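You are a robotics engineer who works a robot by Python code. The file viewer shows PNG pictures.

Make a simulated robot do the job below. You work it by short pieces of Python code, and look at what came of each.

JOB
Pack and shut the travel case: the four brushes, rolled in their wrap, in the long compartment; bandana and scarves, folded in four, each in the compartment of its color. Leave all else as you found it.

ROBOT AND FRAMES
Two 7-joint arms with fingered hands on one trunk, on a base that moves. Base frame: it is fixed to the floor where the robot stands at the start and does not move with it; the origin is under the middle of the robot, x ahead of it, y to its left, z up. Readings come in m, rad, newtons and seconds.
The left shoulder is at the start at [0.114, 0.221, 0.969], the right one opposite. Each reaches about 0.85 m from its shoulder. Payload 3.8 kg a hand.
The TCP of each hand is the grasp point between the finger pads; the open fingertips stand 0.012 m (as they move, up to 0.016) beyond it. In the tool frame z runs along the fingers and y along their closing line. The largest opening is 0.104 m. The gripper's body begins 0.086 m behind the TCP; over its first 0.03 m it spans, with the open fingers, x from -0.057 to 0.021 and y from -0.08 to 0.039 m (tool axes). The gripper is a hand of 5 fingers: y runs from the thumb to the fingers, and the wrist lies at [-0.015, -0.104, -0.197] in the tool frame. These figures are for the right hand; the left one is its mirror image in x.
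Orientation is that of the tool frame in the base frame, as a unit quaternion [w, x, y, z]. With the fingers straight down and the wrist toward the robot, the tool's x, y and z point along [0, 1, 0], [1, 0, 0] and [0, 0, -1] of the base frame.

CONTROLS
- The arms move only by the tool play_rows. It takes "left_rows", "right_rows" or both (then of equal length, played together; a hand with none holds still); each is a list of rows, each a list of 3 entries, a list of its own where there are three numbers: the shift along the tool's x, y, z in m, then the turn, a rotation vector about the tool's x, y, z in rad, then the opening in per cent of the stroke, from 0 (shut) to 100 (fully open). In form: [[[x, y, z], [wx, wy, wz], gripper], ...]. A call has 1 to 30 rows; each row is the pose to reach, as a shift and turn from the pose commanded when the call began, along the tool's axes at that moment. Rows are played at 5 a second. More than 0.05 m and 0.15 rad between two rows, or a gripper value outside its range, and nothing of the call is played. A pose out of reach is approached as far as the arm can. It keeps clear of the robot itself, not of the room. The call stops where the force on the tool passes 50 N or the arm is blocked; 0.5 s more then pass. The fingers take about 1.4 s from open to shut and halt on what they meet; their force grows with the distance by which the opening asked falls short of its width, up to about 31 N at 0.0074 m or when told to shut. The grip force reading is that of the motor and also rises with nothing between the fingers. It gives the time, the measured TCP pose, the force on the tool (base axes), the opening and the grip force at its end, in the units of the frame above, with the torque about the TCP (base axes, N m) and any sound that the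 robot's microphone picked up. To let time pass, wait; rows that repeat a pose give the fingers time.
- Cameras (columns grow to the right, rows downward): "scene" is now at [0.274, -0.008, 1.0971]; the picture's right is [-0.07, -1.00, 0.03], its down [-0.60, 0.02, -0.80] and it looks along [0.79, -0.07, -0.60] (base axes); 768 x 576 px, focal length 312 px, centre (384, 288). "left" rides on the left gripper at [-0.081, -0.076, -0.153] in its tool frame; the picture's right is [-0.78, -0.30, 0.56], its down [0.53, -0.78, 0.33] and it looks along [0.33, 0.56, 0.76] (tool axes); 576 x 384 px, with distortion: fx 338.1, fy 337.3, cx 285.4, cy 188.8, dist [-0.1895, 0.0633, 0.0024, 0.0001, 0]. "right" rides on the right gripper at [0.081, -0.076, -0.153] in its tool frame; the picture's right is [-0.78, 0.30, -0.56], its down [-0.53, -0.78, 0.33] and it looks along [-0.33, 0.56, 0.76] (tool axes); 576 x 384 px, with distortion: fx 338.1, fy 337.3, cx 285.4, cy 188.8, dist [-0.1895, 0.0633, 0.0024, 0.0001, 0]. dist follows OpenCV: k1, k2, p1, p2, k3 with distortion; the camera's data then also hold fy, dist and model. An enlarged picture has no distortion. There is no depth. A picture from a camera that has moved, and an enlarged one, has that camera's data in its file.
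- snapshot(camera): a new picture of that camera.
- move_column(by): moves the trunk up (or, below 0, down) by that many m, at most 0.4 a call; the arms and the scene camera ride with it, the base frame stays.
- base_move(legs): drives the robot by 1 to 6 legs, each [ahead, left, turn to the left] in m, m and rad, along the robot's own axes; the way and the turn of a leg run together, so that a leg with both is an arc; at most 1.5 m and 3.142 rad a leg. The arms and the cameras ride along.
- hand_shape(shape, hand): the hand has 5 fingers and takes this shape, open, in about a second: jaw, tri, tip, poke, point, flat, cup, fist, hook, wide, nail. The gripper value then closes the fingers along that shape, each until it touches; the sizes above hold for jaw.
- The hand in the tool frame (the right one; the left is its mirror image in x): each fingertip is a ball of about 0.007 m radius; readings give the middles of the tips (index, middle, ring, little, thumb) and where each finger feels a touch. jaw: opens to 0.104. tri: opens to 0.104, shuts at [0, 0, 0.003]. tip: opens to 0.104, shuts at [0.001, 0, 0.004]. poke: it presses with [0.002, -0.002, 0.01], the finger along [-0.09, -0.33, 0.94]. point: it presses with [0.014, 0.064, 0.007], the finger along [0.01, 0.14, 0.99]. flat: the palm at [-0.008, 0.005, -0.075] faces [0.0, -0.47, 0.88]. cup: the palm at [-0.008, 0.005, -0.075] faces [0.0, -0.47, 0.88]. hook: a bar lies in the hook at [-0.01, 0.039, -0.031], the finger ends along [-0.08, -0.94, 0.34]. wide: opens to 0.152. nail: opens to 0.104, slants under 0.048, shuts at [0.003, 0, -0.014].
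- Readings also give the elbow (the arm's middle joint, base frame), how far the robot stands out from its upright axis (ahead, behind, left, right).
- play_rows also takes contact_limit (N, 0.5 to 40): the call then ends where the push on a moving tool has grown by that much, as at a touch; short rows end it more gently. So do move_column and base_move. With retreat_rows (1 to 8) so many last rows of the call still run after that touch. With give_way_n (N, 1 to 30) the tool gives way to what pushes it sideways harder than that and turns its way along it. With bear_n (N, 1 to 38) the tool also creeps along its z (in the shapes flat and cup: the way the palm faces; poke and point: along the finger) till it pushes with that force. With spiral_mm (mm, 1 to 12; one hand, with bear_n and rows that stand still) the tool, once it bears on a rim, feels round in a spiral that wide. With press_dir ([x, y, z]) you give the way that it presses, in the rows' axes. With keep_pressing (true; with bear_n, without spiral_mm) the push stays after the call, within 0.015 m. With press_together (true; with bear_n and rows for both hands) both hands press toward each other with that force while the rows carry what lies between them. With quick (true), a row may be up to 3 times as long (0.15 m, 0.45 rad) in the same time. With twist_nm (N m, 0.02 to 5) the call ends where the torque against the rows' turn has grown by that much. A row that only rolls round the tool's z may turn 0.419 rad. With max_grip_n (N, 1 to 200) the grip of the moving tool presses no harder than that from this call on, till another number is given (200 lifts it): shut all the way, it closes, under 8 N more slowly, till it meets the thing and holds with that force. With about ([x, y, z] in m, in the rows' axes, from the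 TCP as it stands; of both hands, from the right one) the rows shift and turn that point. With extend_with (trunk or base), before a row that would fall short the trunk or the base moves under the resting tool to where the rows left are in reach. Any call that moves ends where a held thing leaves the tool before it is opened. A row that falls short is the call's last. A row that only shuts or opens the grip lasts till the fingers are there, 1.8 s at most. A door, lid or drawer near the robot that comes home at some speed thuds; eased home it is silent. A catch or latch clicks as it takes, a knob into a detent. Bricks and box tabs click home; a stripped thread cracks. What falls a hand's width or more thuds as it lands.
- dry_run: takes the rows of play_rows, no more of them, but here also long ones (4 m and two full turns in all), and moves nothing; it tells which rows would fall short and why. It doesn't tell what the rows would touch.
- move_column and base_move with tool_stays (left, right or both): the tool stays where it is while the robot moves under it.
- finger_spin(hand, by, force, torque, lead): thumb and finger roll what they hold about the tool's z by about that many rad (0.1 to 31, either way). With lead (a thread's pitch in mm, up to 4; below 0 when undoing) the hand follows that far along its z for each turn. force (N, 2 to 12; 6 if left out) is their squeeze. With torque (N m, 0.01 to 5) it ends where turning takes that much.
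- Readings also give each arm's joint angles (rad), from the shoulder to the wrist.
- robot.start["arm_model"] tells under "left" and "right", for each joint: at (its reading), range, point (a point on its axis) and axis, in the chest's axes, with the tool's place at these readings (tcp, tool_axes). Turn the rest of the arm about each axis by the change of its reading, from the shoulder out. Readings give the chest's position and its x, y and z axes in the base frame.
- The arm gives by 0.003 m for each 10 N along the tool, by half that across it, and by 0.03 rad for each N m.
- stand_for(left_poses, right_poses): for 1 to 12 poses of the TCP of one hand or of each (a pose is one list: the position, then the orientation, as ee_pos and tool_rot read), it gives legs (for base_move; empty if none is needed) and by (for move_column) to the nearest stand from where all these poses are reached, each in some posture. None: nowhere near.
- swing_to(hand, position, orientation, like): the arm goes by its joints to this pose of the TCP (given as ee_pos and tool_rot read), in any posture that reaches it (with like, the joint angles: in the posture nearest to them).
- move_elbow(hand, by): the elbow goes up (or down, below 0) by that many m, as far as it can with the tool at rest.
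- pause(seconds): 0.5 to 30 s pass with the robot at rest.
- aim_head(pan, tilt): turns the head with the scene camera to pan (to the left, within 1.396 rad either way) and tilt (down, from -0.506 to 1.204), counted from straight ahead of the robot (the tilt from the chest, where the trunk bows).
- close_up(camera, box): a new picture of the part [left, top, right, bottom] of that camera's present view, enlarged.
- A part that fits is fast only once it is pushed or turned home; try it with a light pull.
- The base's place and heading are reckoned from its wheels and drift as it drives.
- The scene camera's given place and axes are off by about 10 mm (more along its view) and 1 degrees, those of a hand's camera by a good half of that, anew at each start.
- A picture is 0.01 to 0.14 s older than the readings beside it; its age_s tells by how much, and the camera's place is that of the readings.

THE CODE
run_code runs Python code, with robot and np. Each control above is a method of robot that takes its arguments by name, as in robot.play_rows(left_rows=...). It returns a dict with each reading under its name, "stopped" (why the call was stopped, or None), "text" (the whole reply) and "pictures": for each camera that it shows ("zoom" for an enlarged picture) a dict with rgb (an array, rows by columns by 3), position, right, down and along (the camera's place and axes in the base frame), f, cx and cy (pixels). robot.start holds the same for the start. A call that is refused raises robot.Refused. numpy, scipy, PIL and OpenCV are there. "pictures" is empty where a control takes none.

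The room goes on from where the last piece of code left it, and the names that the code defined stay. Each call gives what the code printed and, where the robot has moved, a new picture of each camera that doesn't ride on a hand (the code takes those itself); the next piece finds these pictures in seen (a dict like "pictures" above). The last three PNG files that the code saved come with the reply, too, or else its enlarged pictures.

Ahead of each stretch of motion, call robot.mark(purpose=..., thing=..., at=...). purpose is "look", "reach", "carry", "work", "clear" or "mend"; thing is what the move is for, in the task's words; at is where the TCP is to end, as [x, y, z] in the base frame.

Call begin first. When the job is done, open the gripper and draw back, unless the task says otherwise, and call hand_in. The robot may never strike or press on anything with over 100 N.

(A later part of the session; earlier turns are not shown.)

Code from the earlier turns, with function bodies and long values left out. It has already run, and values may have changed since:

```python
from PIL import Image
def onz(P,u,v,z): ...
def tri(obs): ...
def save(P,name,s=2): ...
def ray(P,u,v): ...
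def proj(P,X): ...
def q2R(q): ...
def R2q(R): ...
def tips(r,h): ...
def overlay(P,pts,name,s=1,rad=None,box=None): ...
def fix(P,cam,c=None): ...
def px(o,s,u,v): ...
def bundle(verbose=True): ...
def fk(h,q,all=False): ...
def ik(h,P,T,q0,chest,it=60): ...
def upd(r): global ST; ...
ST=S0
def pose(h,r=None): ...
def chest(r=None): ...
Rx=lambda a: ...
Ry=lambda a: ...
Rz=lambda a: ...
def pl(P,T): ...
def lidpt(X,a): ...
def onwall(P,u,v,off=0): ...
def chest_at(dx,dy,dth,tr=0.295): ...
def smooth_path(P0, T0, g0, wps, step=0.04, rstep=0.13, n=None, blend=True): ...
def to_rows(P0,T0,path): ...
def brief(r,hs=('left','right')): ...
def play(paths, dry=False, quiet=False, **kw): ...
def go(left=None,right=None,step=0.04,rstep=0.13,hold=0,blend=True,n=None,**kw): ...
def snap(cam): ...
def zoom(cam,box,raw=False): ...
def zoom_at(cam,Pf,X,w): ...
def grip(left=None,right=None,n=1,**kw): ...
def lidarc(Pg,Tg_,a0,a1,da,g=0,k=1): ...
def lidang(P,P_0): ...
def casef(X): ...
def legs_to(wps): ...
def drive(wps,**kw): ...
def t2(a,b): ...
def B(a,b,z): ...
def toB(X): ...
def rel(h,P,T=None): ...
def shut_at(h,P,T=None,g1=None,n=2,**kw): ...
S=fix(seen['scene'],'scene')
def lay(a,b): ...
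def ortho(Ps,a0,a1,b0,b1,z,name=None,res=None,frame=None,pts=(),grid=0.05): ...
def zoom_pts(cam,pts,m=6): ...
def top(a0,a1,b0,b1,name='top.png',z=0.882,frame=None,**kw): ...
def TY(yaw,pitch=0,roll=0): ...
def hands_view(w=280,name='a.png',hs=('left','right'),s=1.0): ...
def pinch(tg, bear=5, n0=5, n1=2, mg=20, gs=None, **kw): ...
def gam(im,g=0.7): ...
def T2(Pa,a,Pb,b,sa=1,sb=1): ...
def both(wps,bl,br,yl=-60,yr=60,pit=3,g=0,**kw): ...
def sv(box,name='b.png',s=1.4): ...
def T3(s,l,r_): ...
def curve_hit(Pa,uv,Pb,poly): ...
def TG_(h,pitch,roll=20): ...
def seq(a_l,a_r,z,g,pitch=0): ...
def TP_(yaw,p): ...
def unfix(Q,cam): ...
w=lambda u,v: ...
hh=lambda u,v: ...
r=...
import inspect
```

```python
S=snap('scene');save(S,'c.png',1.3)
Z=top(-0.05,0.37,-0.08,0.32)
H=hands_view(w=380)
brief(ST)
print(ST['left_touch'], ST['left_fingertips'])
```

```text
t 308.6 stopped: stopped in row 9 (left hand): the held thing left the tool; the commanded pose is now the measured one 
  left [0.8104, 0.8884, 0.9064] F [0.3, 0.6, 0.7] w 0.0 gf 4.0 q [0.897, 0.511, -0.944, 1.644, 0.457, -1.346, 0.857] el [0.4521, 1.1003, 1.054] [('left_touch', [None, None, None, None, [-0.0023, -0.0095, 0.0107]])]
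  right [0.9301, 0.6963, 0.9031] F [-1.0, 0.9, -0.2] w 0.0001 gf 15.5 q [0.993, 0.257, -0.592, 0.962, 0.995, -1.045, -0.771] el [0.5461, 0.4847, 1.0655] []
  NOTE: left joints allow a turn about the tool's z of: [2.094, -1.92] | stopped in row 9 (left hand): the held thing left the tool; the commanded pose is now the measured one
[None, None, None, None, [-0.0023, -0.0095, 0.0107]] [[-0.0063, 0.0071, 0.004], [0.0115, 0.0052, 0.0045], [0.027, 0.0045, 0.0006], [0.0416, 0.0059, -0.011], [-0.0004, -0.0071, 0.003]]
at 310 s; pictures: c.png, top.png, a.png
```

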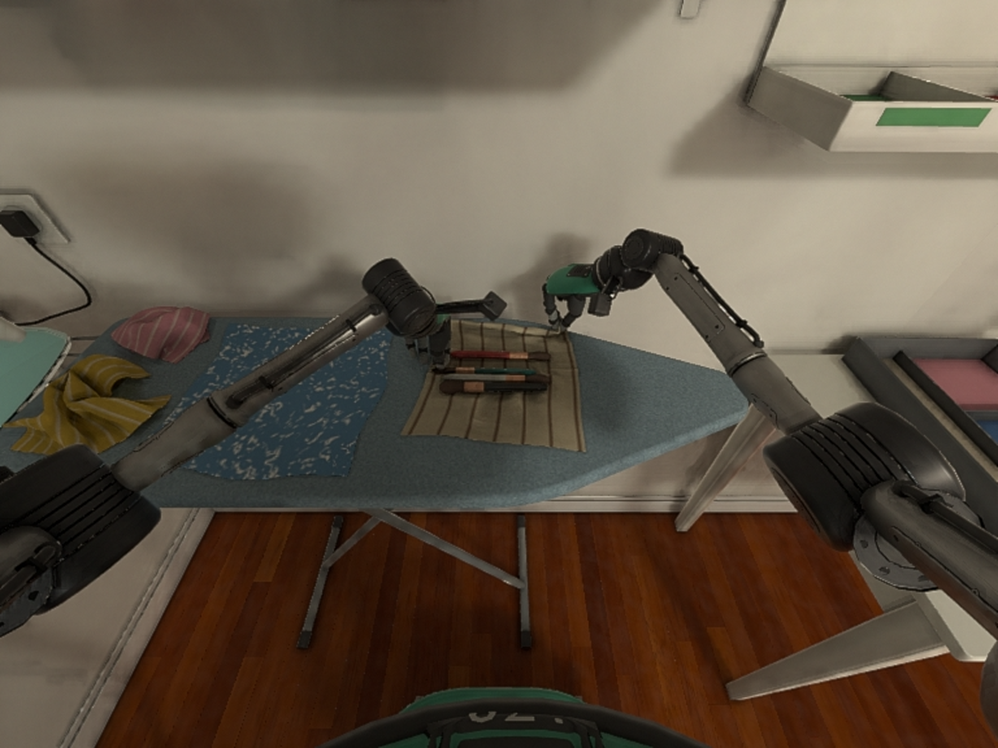

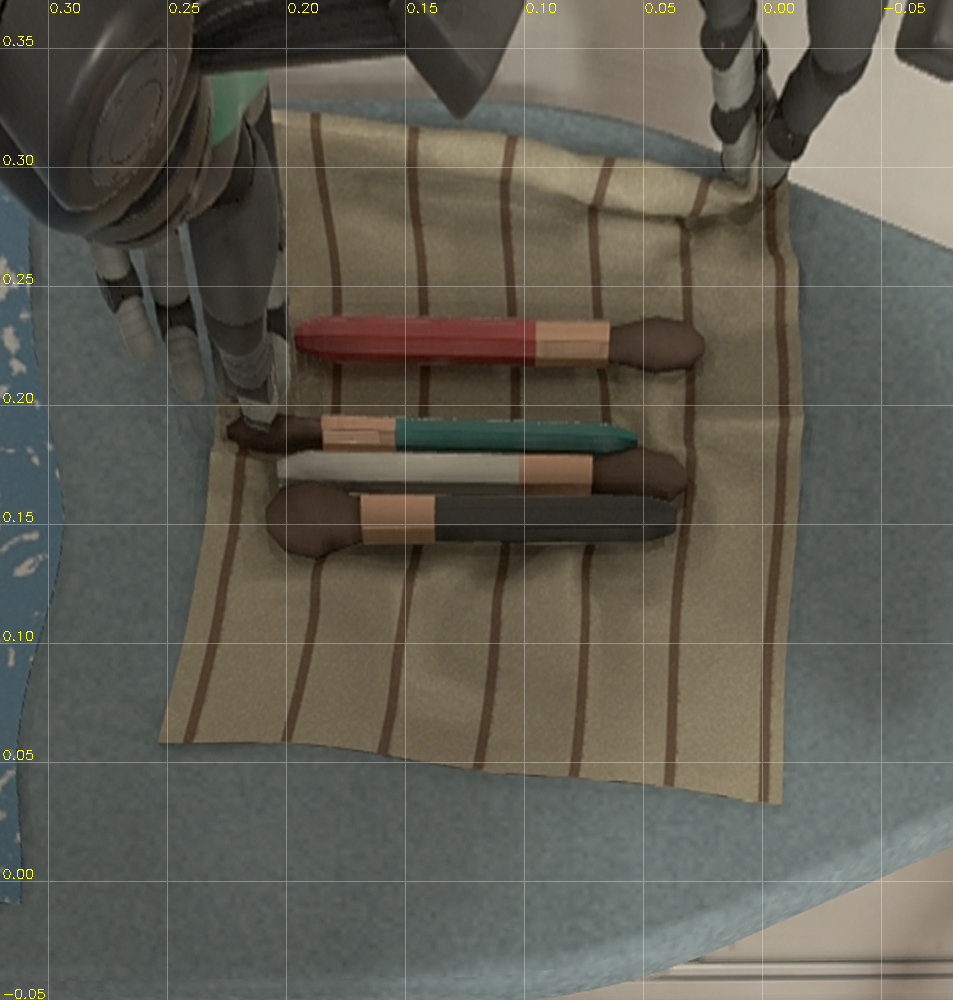

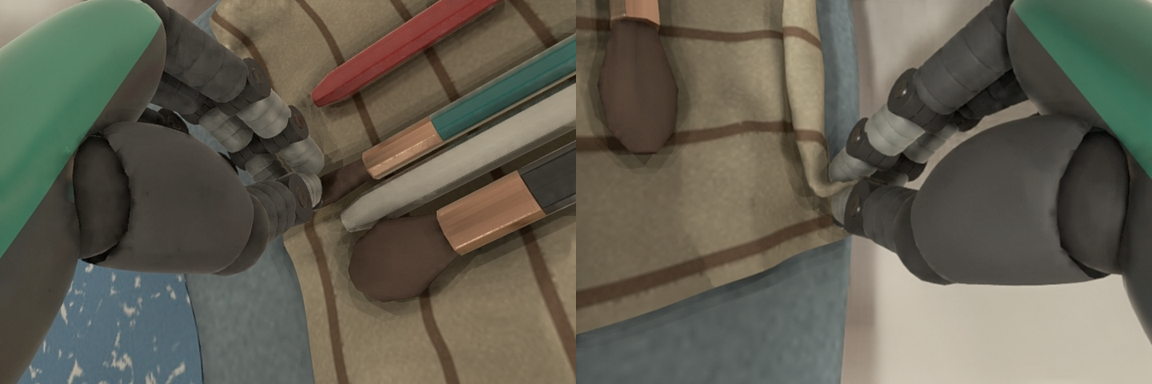

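```python
P=snap('left');Z=zoom_at('left',P,pose('left')[0],130);im=Image.fromarray(gam(Z['rgb']));im.resize((int(im.width*1.6),int(im.height*1.6)),Image.LANCZOS).save('a.png')
S=snap('scene');u,v=proj(S,pose('left')[0]);sv([u-40,v-35,u+40,v+25],'b.png',1.3)
print([toB(t).round(4) for t in tips(ST,'left')])
```

```text
[array([0.1931, 0.2006, 0.9024]), array([0.1912, 0.2184, 0.9019]), array([0.1905, 0.2339, 0.9057]), array([0.1919, 0.2485, 0.9173]), array([0.1789, 0.2065, 0.9034])]
at 310 s; pictures: a.png, b.png
```

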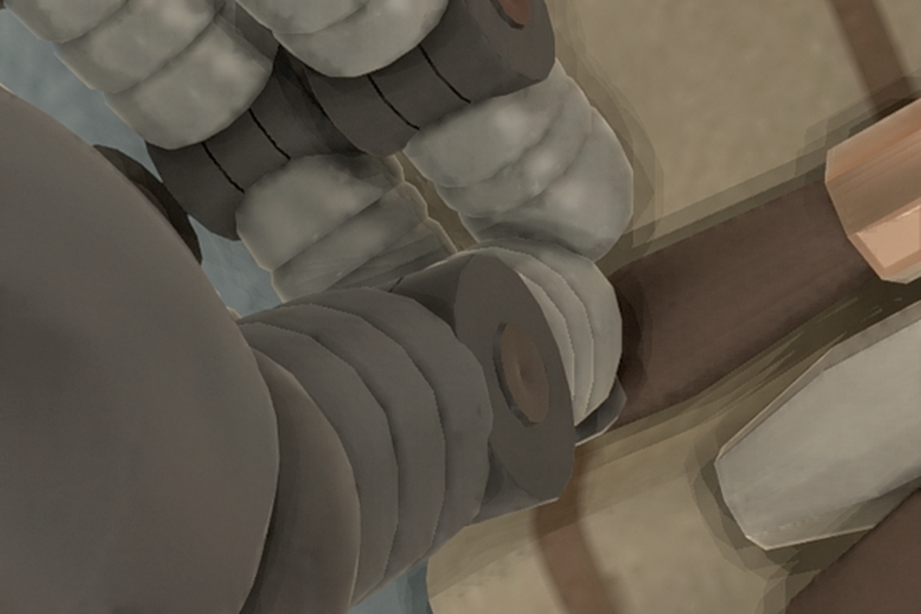

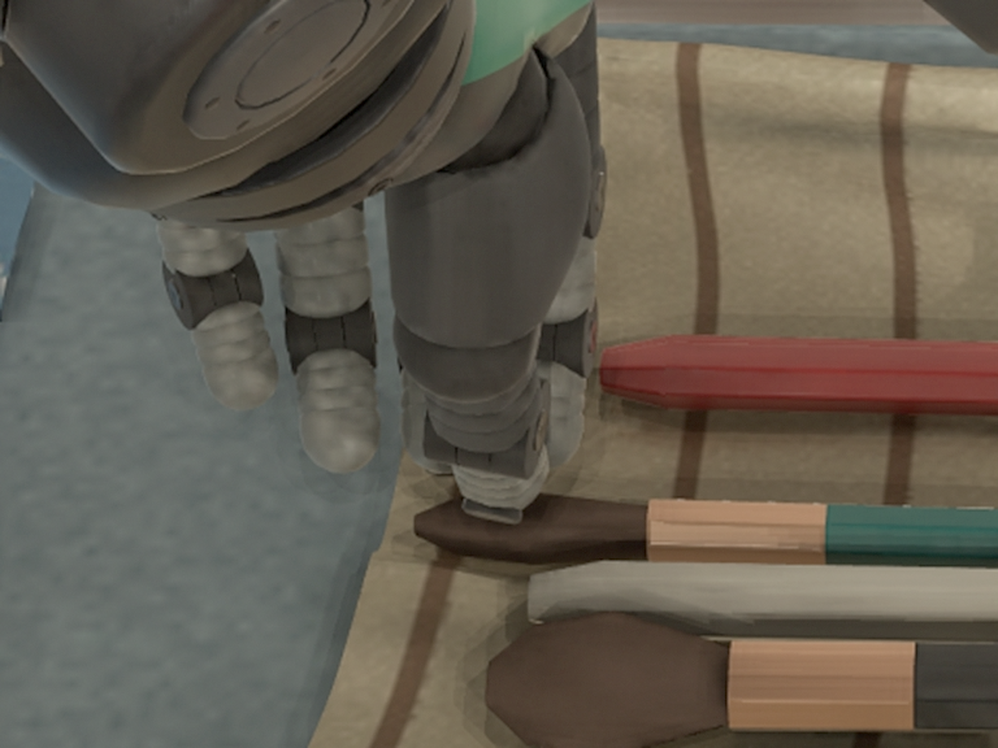

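```python
robot.mark(purpose='mend',thing='green brush',at=B(0.181,0.203,0.896).tolist())
T=TY(0,0)
r=go(left=[(B(0.186,0.212,0.915),T,0),(B(0.182,0.246,0.913),T,0),(B(0.181,0.246,0.8955),T,0)],step=0.015)
r=go(left=[(B(0.181,0.203,0.8955),T,0)],step=0.009)
Z=top(-0.05,0.37,-0.08,0.32)
H=hands_view(w=380)
```

```text
t 312.0 stopped: None 
  left [0.8022, 0.9257, 0.894] F [0.0, 0.4, -0.5] w 0.0 gf 6.8 q [0.843, 0.607, -0.906, 1.681, 0.489, -1.288, 0.819] el [0.4355, 1.128, 1.0513] []
  NOTE: left joints allow a turn about the tool's z of: [2.094, -2.094]
t 313.7 stopped: None 
  left [0.8053, 0.8857, 0.897] F [1.2, -0.2, 1.8] w 0.0 gf 2.8 q [0.867, 0.503, -0.939, 1.648, 0.429, -1.339, 0.862] el [0.4505, 1.0987, 1.0447] []
  NOTE: left joints allow a turn about the tool's z of: [2.094, -1.92]
at 318 s; pictures: scene, top.png, a.png
```

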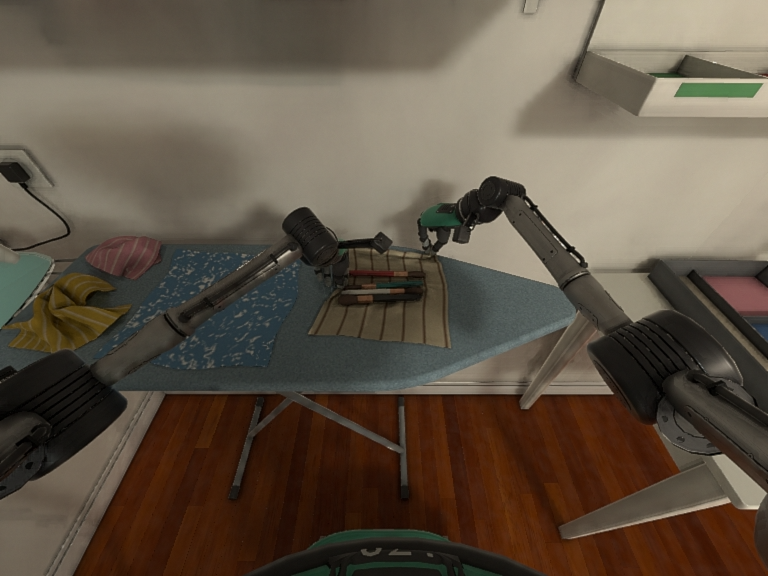

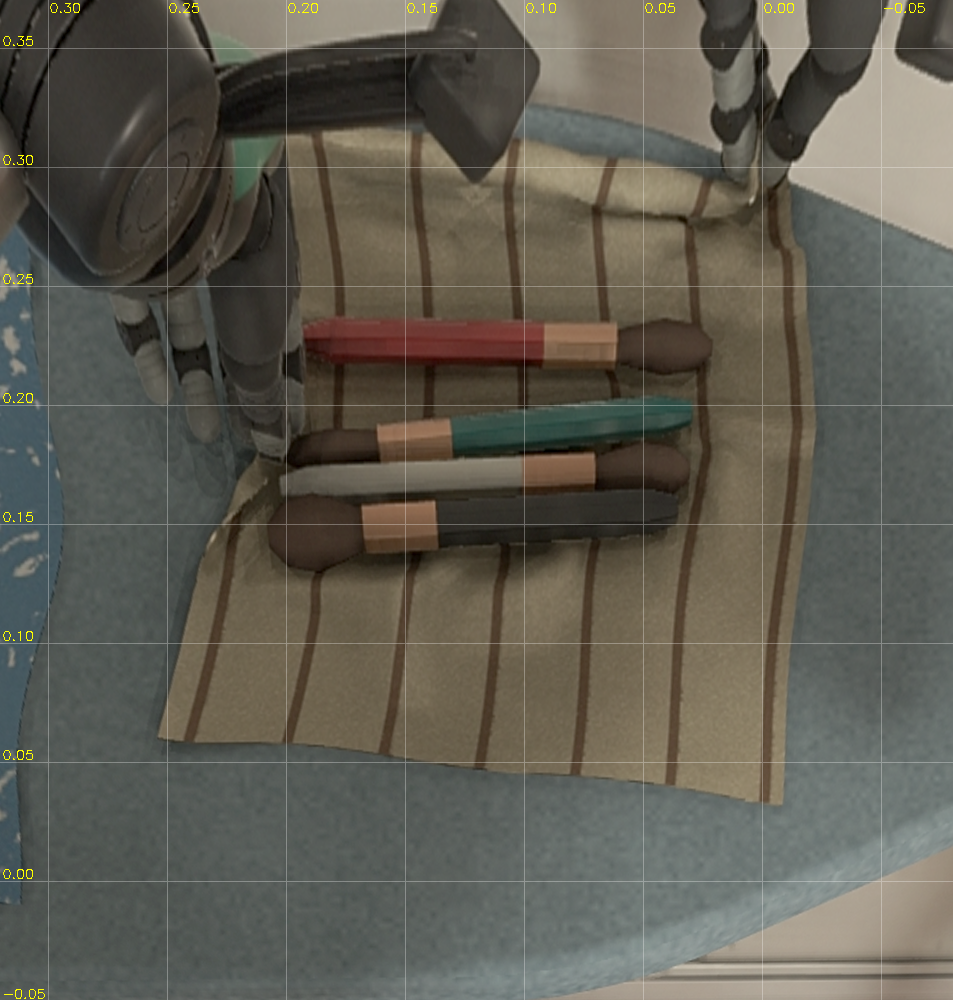

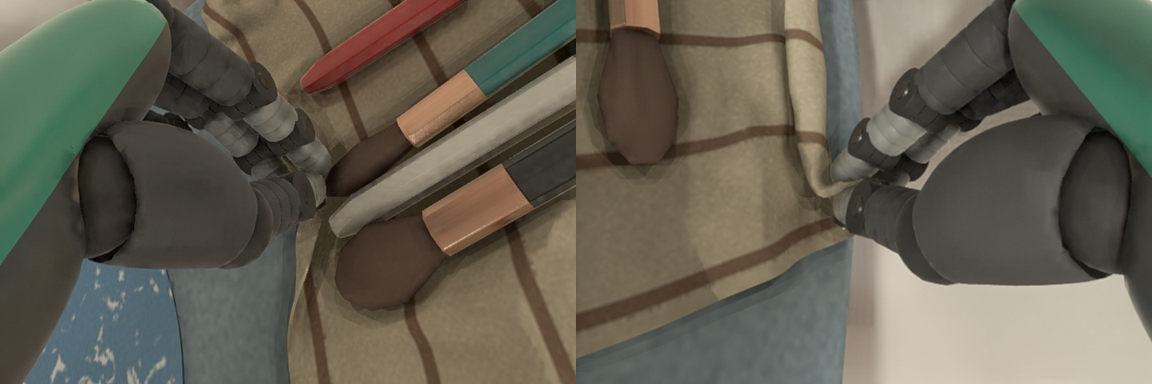

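```python
robot.mark(purpose='clear',thing='wrap',at=B(0.27,0.245,0.95).tolist())
T=TY(0,0)
r=go(left=[(B(0.181,0.236,0.8945),T,0)],step=0.009)
r=go(left=[(B(0.183,0.243,0.915),T,0),(B(0.265,0.245,0.95),TY(-45,10),45)],step=0.03)
Z=top(-0.05,0.37,-0.08,0.32)
H=hands_view(w=380)
```

```text
t 319.8 stopped: None 
  left [0.8029, 0.9163, 0.8946] F [1.2, 0.8, 0.8] w 0.0 gf 6.9 q [0.855, 0.585, -0.929, 1.676, 0.469, -1.304, 0.836] el [0.4409, 1.1181, 1.0518] []
  NOTE: left joints allow a turn about the tool's z of: [2.094, -2.094]
t 322.2 stopped: None 
  left [0.8872, 0.9329, 0.9495] F [-0.2, -0.4, 0.3] w 0.0453 gf 0.0 q [1.063, 0.557, -0.878, 1.276, 1.141, -0.96, -0.374] el [0.4761, 1.1168, 1.0945] []
  NOTE: left joints allow a turn about the tool's z of: [0.873, -2.443]
at 322 s; pictures: scene, top.png, a.png
```

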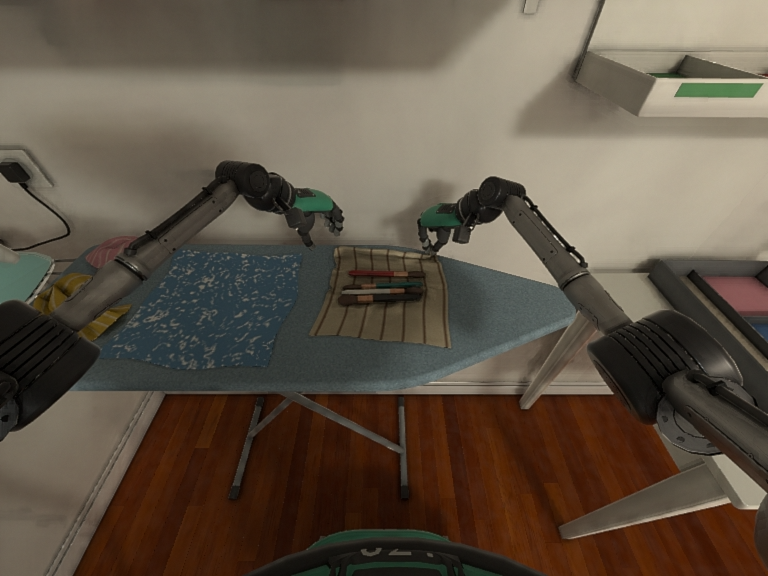

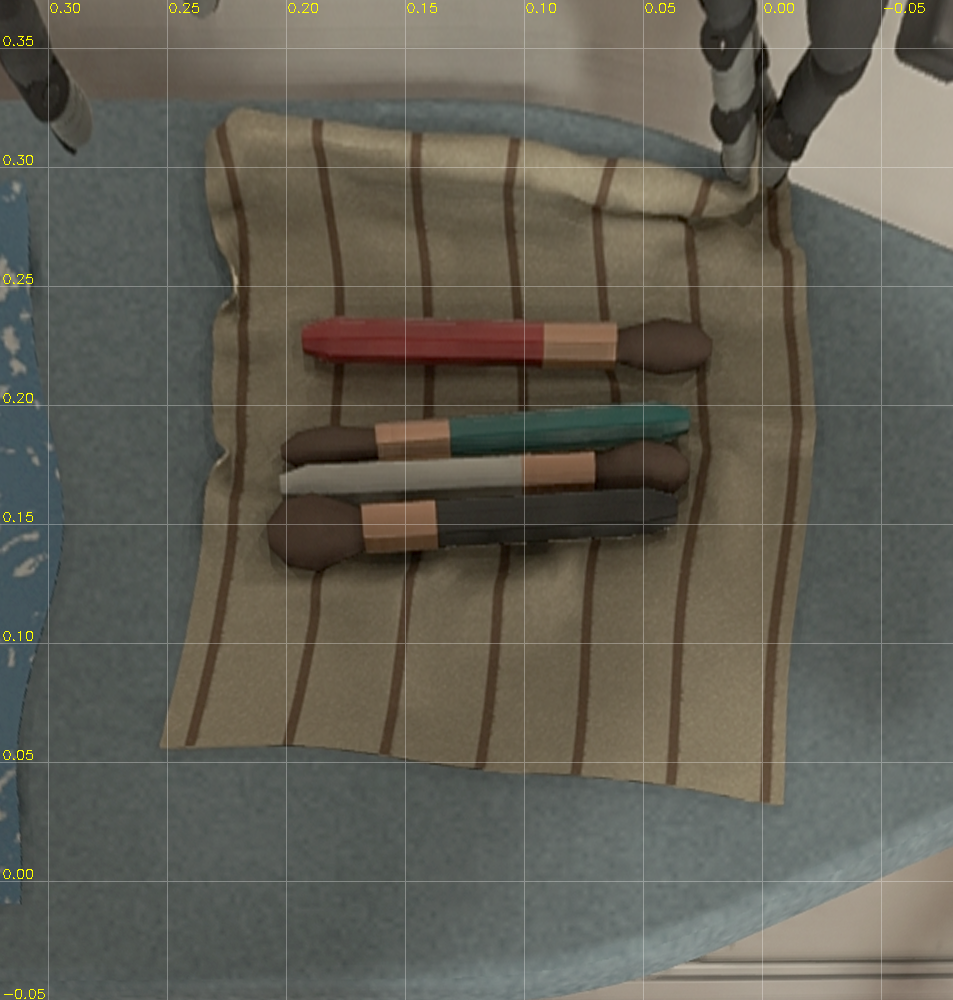

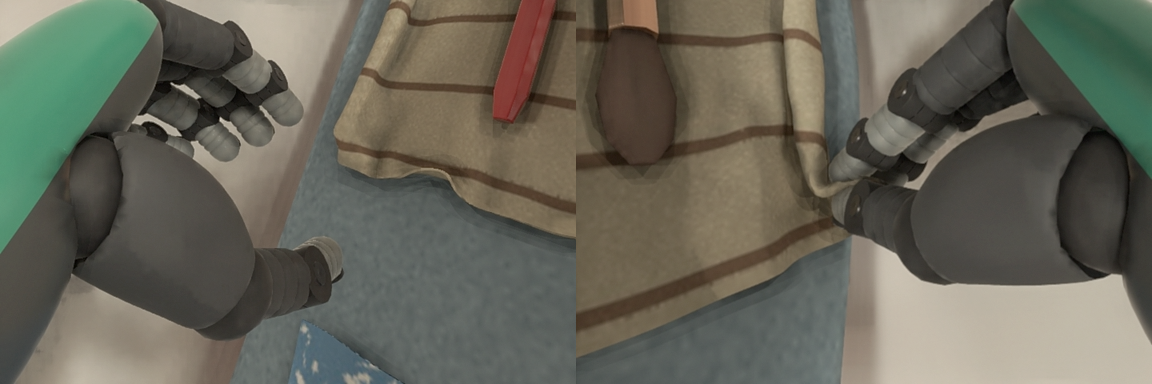

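```python
C=B(0.295,0.215,0.89)
P=snap('left');ZL=zoom_at('left',P,C,150);im=Image.fromarray(gam(ZL['rgb']));im.resize((int(im.width*1.6),int(im.height*1.6)),Image.LANCZOS).save('a.png')
S=snap('scene');u,v=proj(S,C);ZS=sv([u-30,v-22,u+34,v+26],'b.png',1.3)
P=snap('right');ZR=zoom_at('right',P,C,150);im=Image.fromarray(gam(ZR['rgb']));im.resize((int(im.width*1.6),int(im.height*1.6)),Image.LANCZOS).save('c.png');print(proj(P,C))
```

```text
[220.5658 -27.7805]
at 322 s; pictures: a.png, b.png, c.png
```

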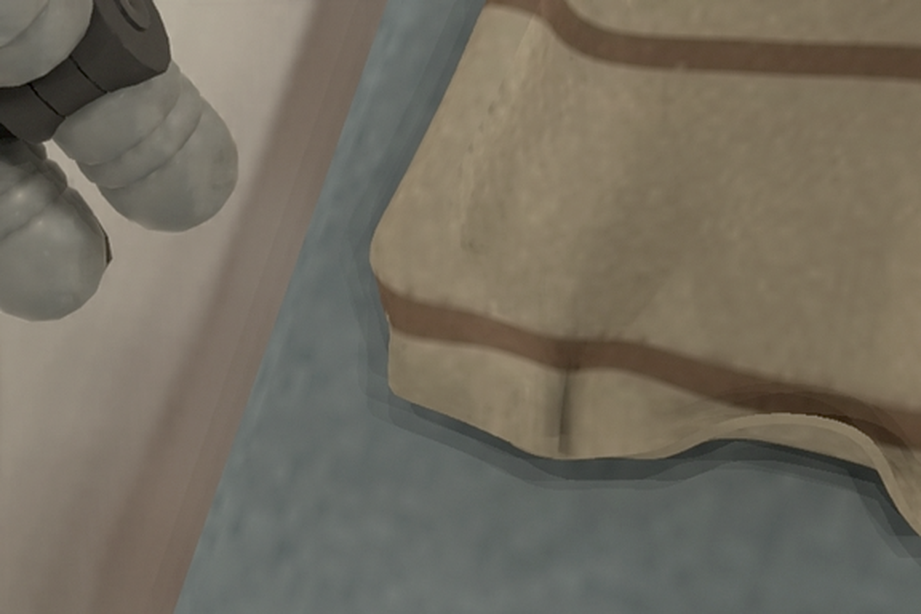

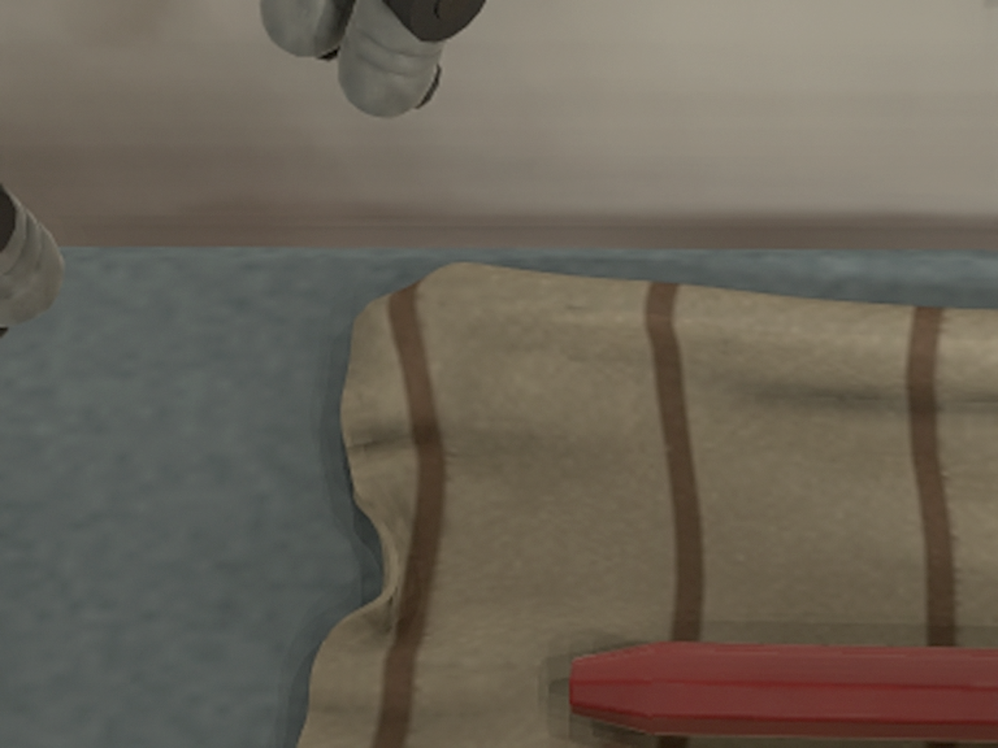

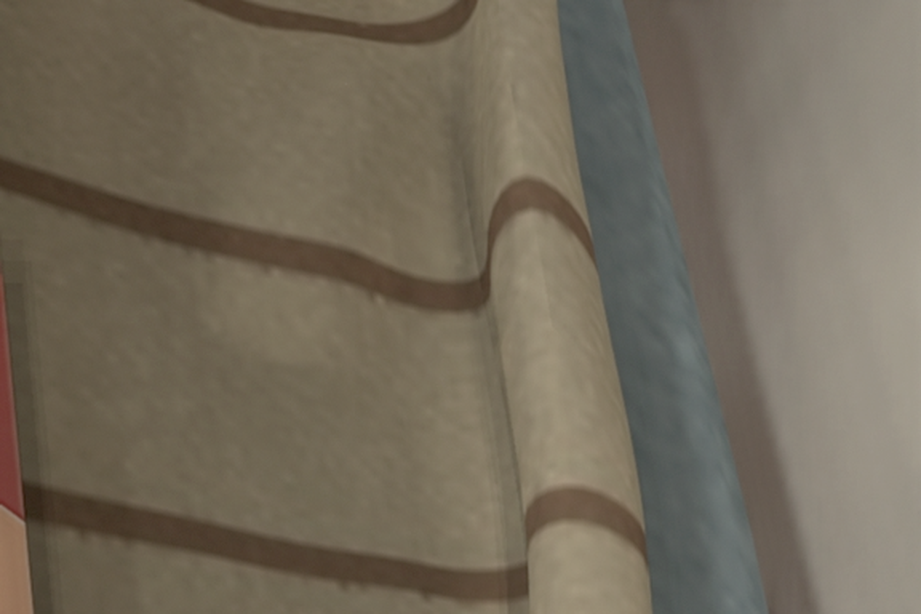

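```python
print(T2(ZL,(382,292),ZS,(404,290),1.6,1.3))
print(T2(ZL,(374,245),ZS,(450,264),1.6,1.3))
print(T2(ZL,(392,390),ZS,(356,318),1.6,1.3))
print(T2(ZL,(570,352),ZS,(428,438),1.6,1.3))
print(T2(ZL,(560,455),ZS,(347,447),1.6,1.3))
print(T2(ZL,(505,4),ZS,(661,286),1.6,1.3))
print([toB(t).round(4) for t in tips(ST,'right')]);print(toB(pose('right')[0]))
```

```text
(array([0.2865, 0.2195, 0.9087]), [array([7.8, 9.8]), array([ 6.1, -9.7])])
(array([0.2914, 0.2139, 0.9086]), [array([4. , 4.6]), array([ 2.8, -5. ])])
(array([0.2902, 0.2286, 0.8991]), [array([3.4, 5.5]), array([ 3.8, -4.7])])
(array([0.2776, 0.2176, 0.8864]), [array([3.3, 6. ]), array([ 4.3, -4.6])])
(array([0.2738, 0.2292, 0.8875]), [array([2.5, 5.7]), array([ 4.3, -3.7])])
(array([0.2859, 0.1826, 0.9081]), [array([0.8, 0.7]), array([ 0.4, -0.9])])
[array([0.2876, 0.01  , 0.8994]), array([0.297 , 0.    , 0.8988]), array([ 0.2941, -0.0137,  0.9706]), array([ 0.3033, -0.0205,  0.9778]), array([ 0.2862, -0.0017,  0.8977])]
[0.2886 0.0049 0.903 ]
at 322 s; pictures: none, as the robot has not moved
```

```python
robot.mark(purpose='reach',thing='wrap',at=B(0.288,0.212,0.896).tolist())
T=TY(-20,8)
r=go(left=[(B(0.288,0.213,0.935),T,42),(B(0.288,0.212,0.8965),T,42)],step=0.025)
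H=hands_view(w=200,hs=('left',),name='b.png',s=1.4)
r=grip(left=0,n=2,max_grip_n=15)
H=hands_view(w=200)
Z=top(-0.05,0.37,-0.08,0.32)
```

```text
t 323.9 stopped: None 
  left [0.9091, 0.9018, 0.8965] F [0.2, 0.7, -0.3] w 0.0443 gf 0.0 q [1.03, 0.403, -0.96, 1.187, 0.677, -0.901, 0.3] el [0.487, 1.0759, 1.0753] []
  NOTE: left joints allow a turn about the tool's z of: [0.873, -1.571]
t 325.7 stopped: None 
  left [0.9093, 0.9019, 0.8967] F [0.0, -0.5, -0.7] w 0.0085 gf 0.1 q [1.03, 0.403, -0.96, 1.187, 0.677, -0.901, 0.3] el [0.487, 1.0759, 1.0753] []
  NOTE: left joints allow a turn about the tool's z of: [0.873, -1.571]
at 326 s; pictures: scene, b.png, a.png, top.png
```

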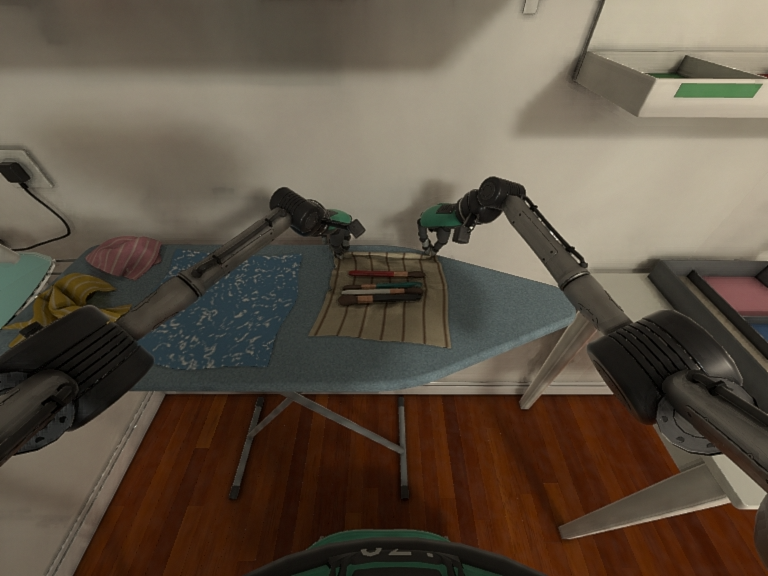

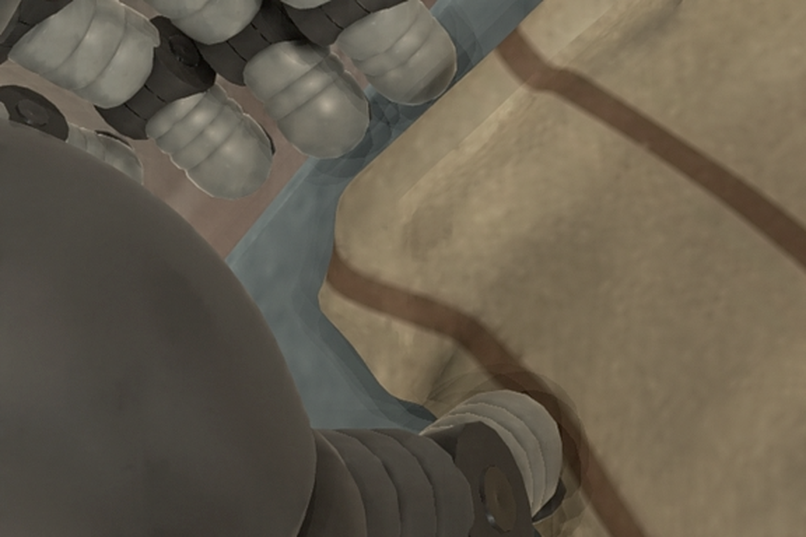

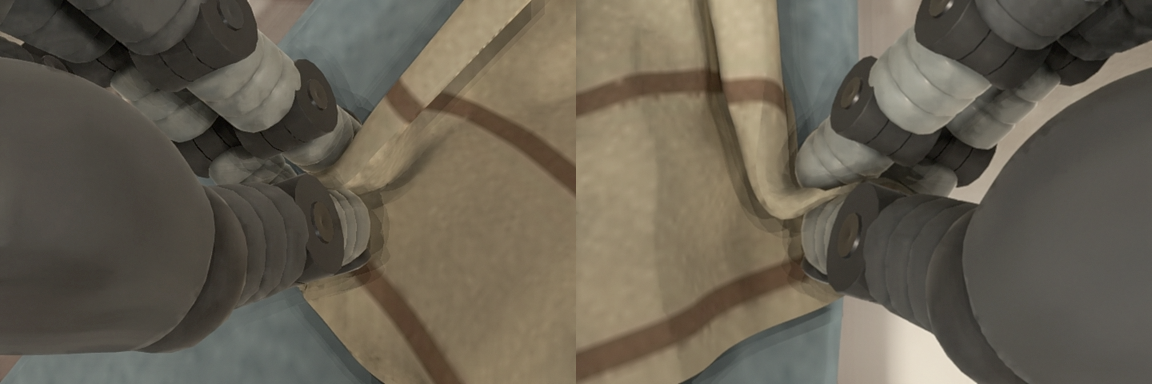

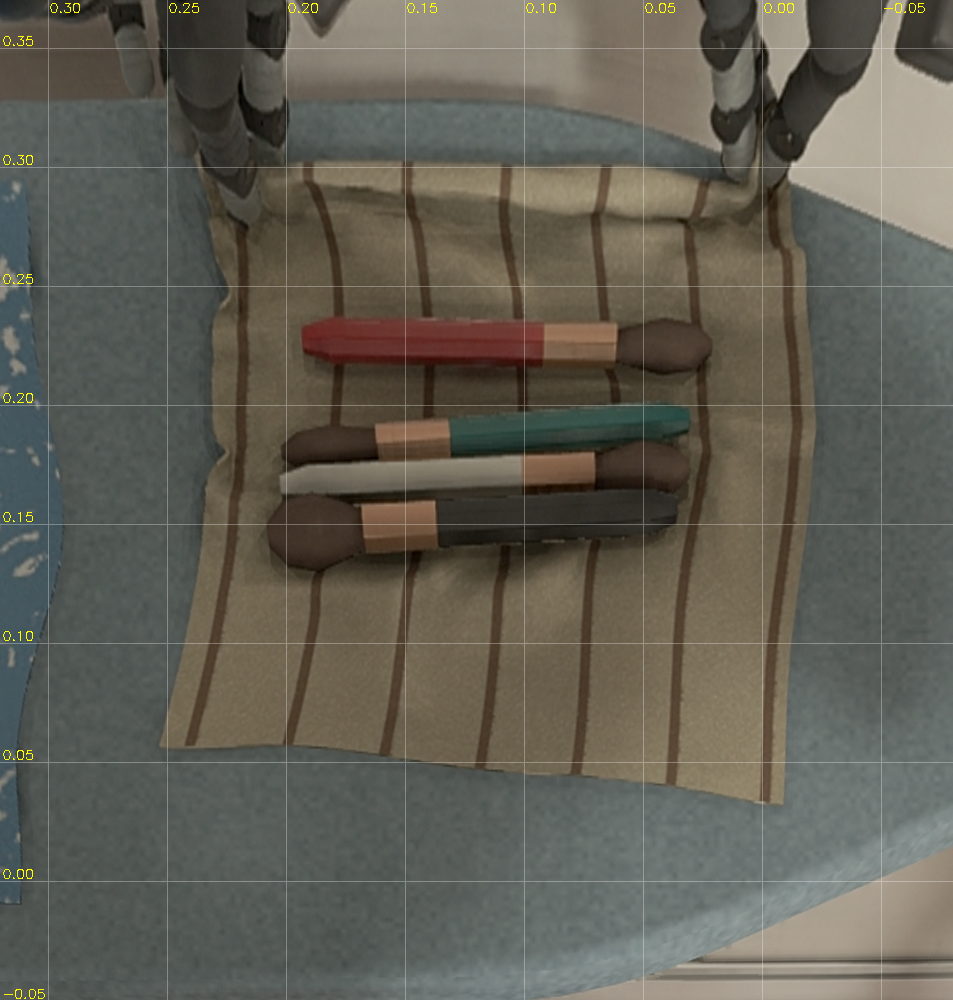

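```python
r=grip(left=0,n=1,max_grip_n=15)
robot.mark(purpose='work',thing='wrap',at=B(0.15,0.215,0.922).tolist())
arc=[(0.277,0.925),(0.245,0.947),(0.205,0.947),(0.17,0.932),(0.15,0.922)]
L=[(B(a,0.212+0.003*(i+1)/5,z),TY(-20,8-5*(i+1)/5),0) for i,(a,z) in enumerate(arc)]
R=[(B(a,0.005-0.003*(i+1)/5,z),TY(55,10-7*(i+1)/5),0) for i,(a,z) in enumerate(arc)]
r=go(left=L,right=R,step=0.016)
H=hands_view(w=380)
Z=top(-0.05,0.37,-0.08,0.32)
```

```text
t 326.7 stopped: None 
  left [0.9093, 0.9018, 0.8968] F [0.4, -0.4, 0.3] w 0.0 gf 14.9 q [1.03, 0.403, -0.96, 1.187, 0.677, -0.901, 0.3] el [0.487, 1.0759, 1.0753] []
  NOTE: left joints allow a turn about the tool's z of: [0.873, -1.571]
t 329.9 stopped: None 
  left [0.7756, 0.8928, 0.9217] F [0.5, -0.2, 0.4] w 0.0 gf 15.3 q [0.855, 0.709, -0.93, 1.843, 0.656, -1.175, 0.567] el [0.4196, 1.1476, 1.0665] []
  right [0.7927, 0.6833, 0.9221] F [-0.6, 0.6, -0.2] w 0.0001 gf 14.9 q [0.688, 0.515, -0.555, 1.676, 0.972, -1.288, -0.384] el [0.483, 0.4051, 1.0188] []
  NOTE: left joints allow a turn about the tool's z of: [3.142, -1.396] | right joints allow a turn about the tool's z of: [2.269, -2.443]
at 330 s; pictures: scene, a.png, top.png
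```

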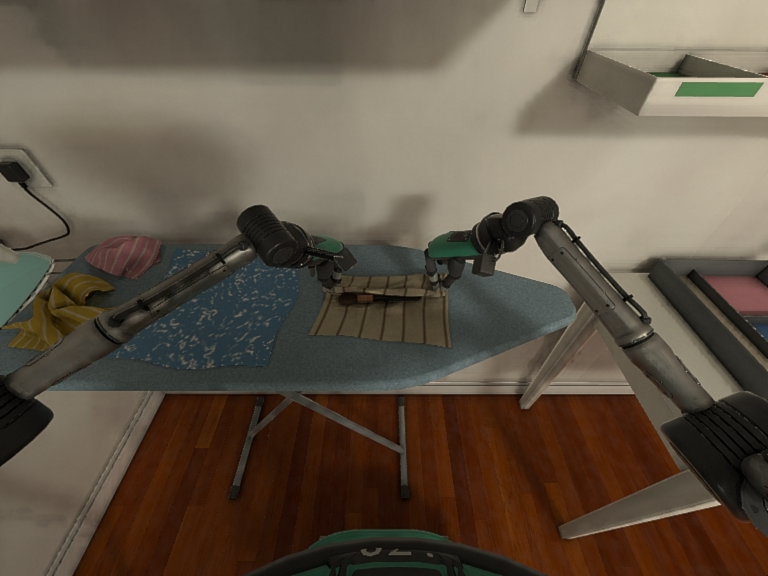

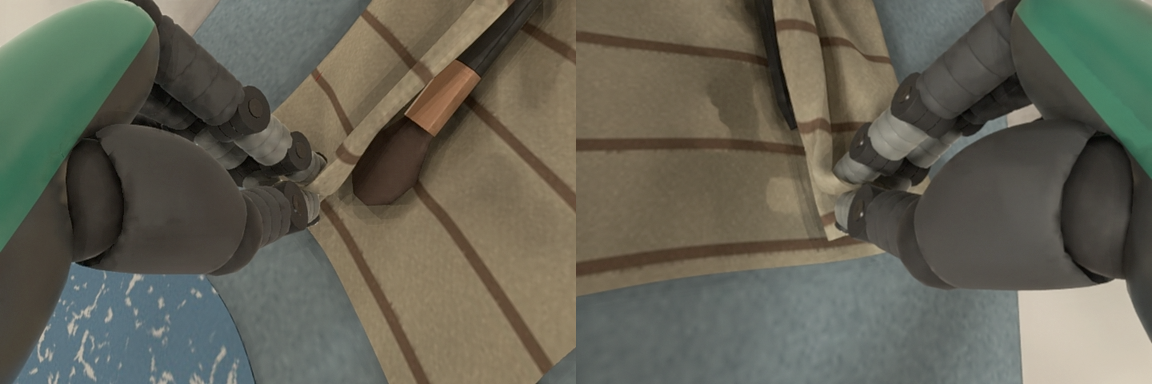

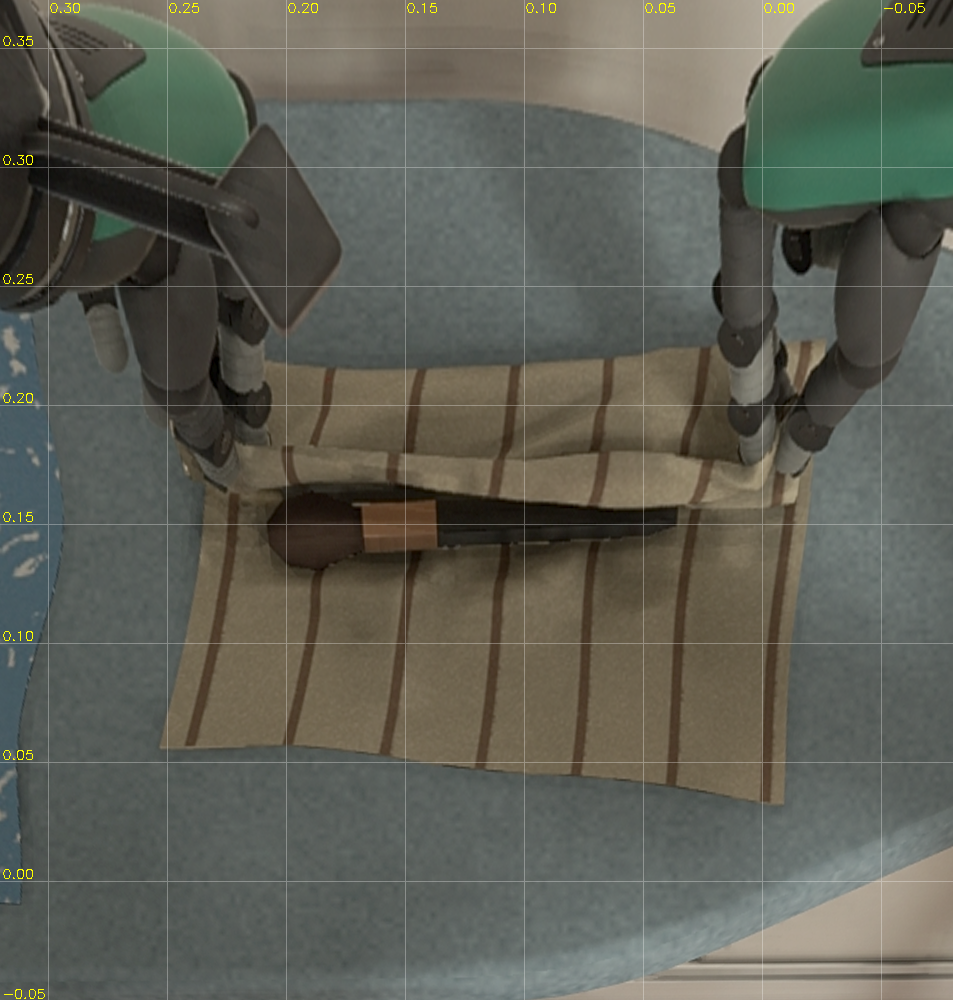

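```python
robot.mark(purpose='work',thing='wrap',at=B(0.122,0.216,0.922).tolist())
r=go(left=[(B(0.122,0.216,0.922),TY(-20,10),0)],right=[(B(0.122,0.002,0.922),TY(55,10),0)],step=0.01)
H=hands_view(w=380)
Z=top(-0.05,0.37,-0.08,0.32)
```

```text
t 331.2 stopped: None 
  left [0.7437, 0.8928, 0.9231] F [0.9, -1.6, 0.1] w 0.0 gf 15.0 q [0.74, 0.808, -0.927, 2.039, 0.476, -1.119, 0.688] el [0.3908, 1.168, 1.06] []
  right [0.7638, 0.6769, 0.9222] F [0.4, 1.4, 0.6] w 0.0001 gf 14.4 q [0.531, 0.611, -0.524, 1.895, 0.899, -1.18, -0.353] el [0.4489, 0.3781, 1.0102] []
  NOTE: left joints allow a turn about the tool's z of: [3.491, -1.745] | right joints allow a turn about the tool's z of: [2.269, -2.967]
at 331 s; pictures: scene, a.png, top.png
```

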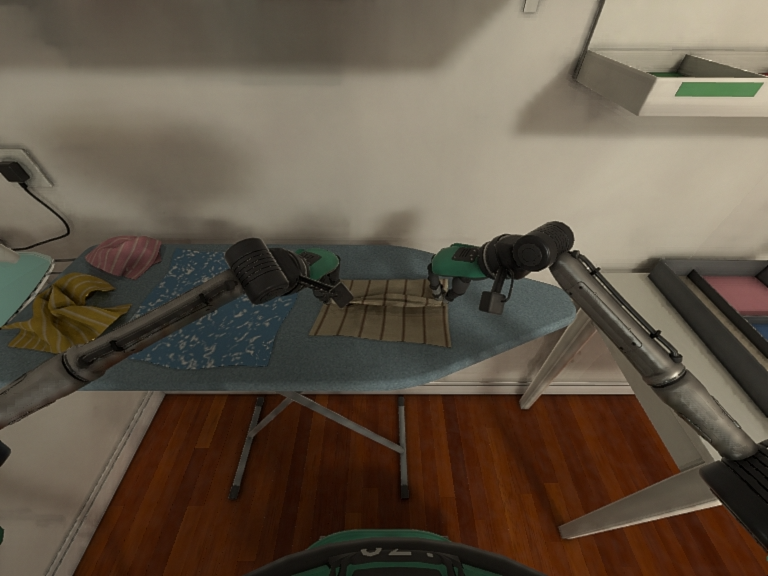

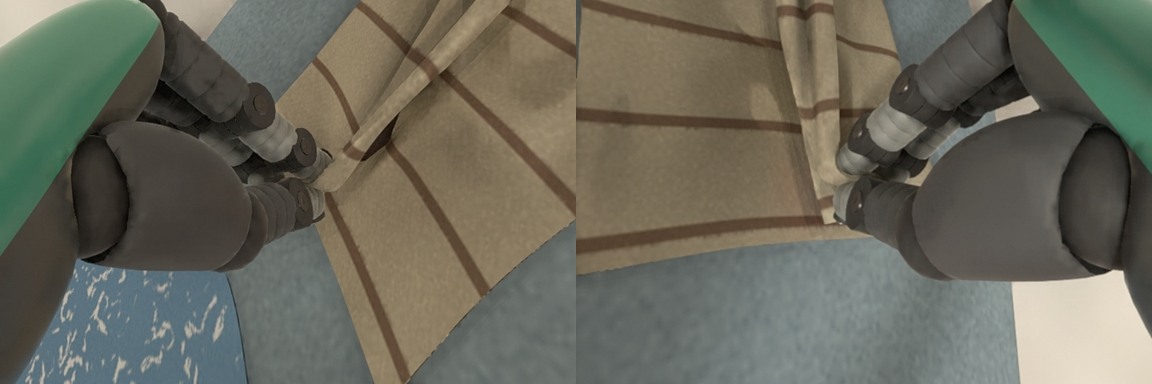

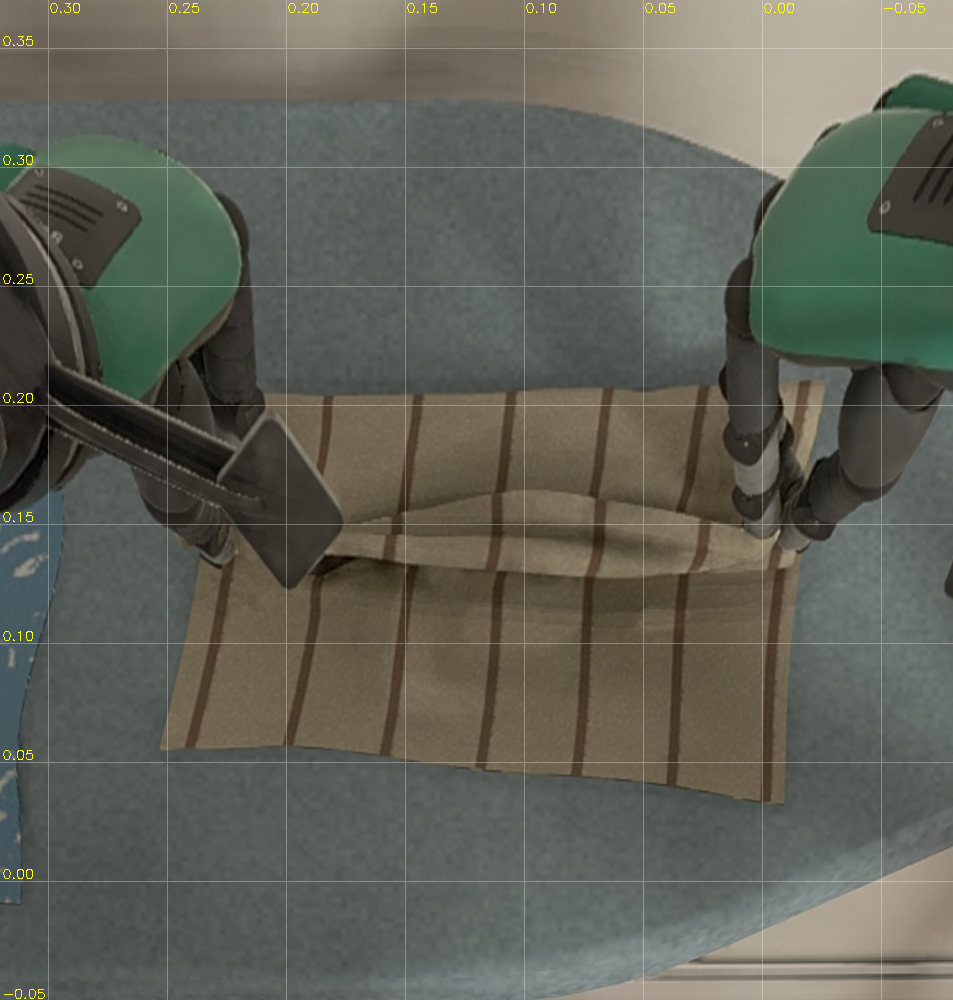

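```python
C=B(0.135,0.1,0.91)
P=snap('left');ZL=zoom_at('left',P,B(0.13,0.15,0.91),260);im=Image.fromarray(gam(ZL['rgb']));im.resize((int(im.width*1.6),int(im.height*1.6)),Image.LANCZOS).save('a.png')
S=snap('scene');u,v=proj(S,C);ZS=sv([u-70,v-45,u+70,v+60],'b.png',1.5)
P=snap('right');ZR=zoom_at('right',P,B(0.13,0.05,0.91),260);im=Image.fromarray(gam(ZR['rgb']));im.resize((int(im.width*1.6),int(im.height*1.6)),Image.LANCZOS).save('c.png');print(proj(P,C))
```

```text
[255.0332  96.5765]
at 331 s; pictures: a.png, b.png, c.png
```

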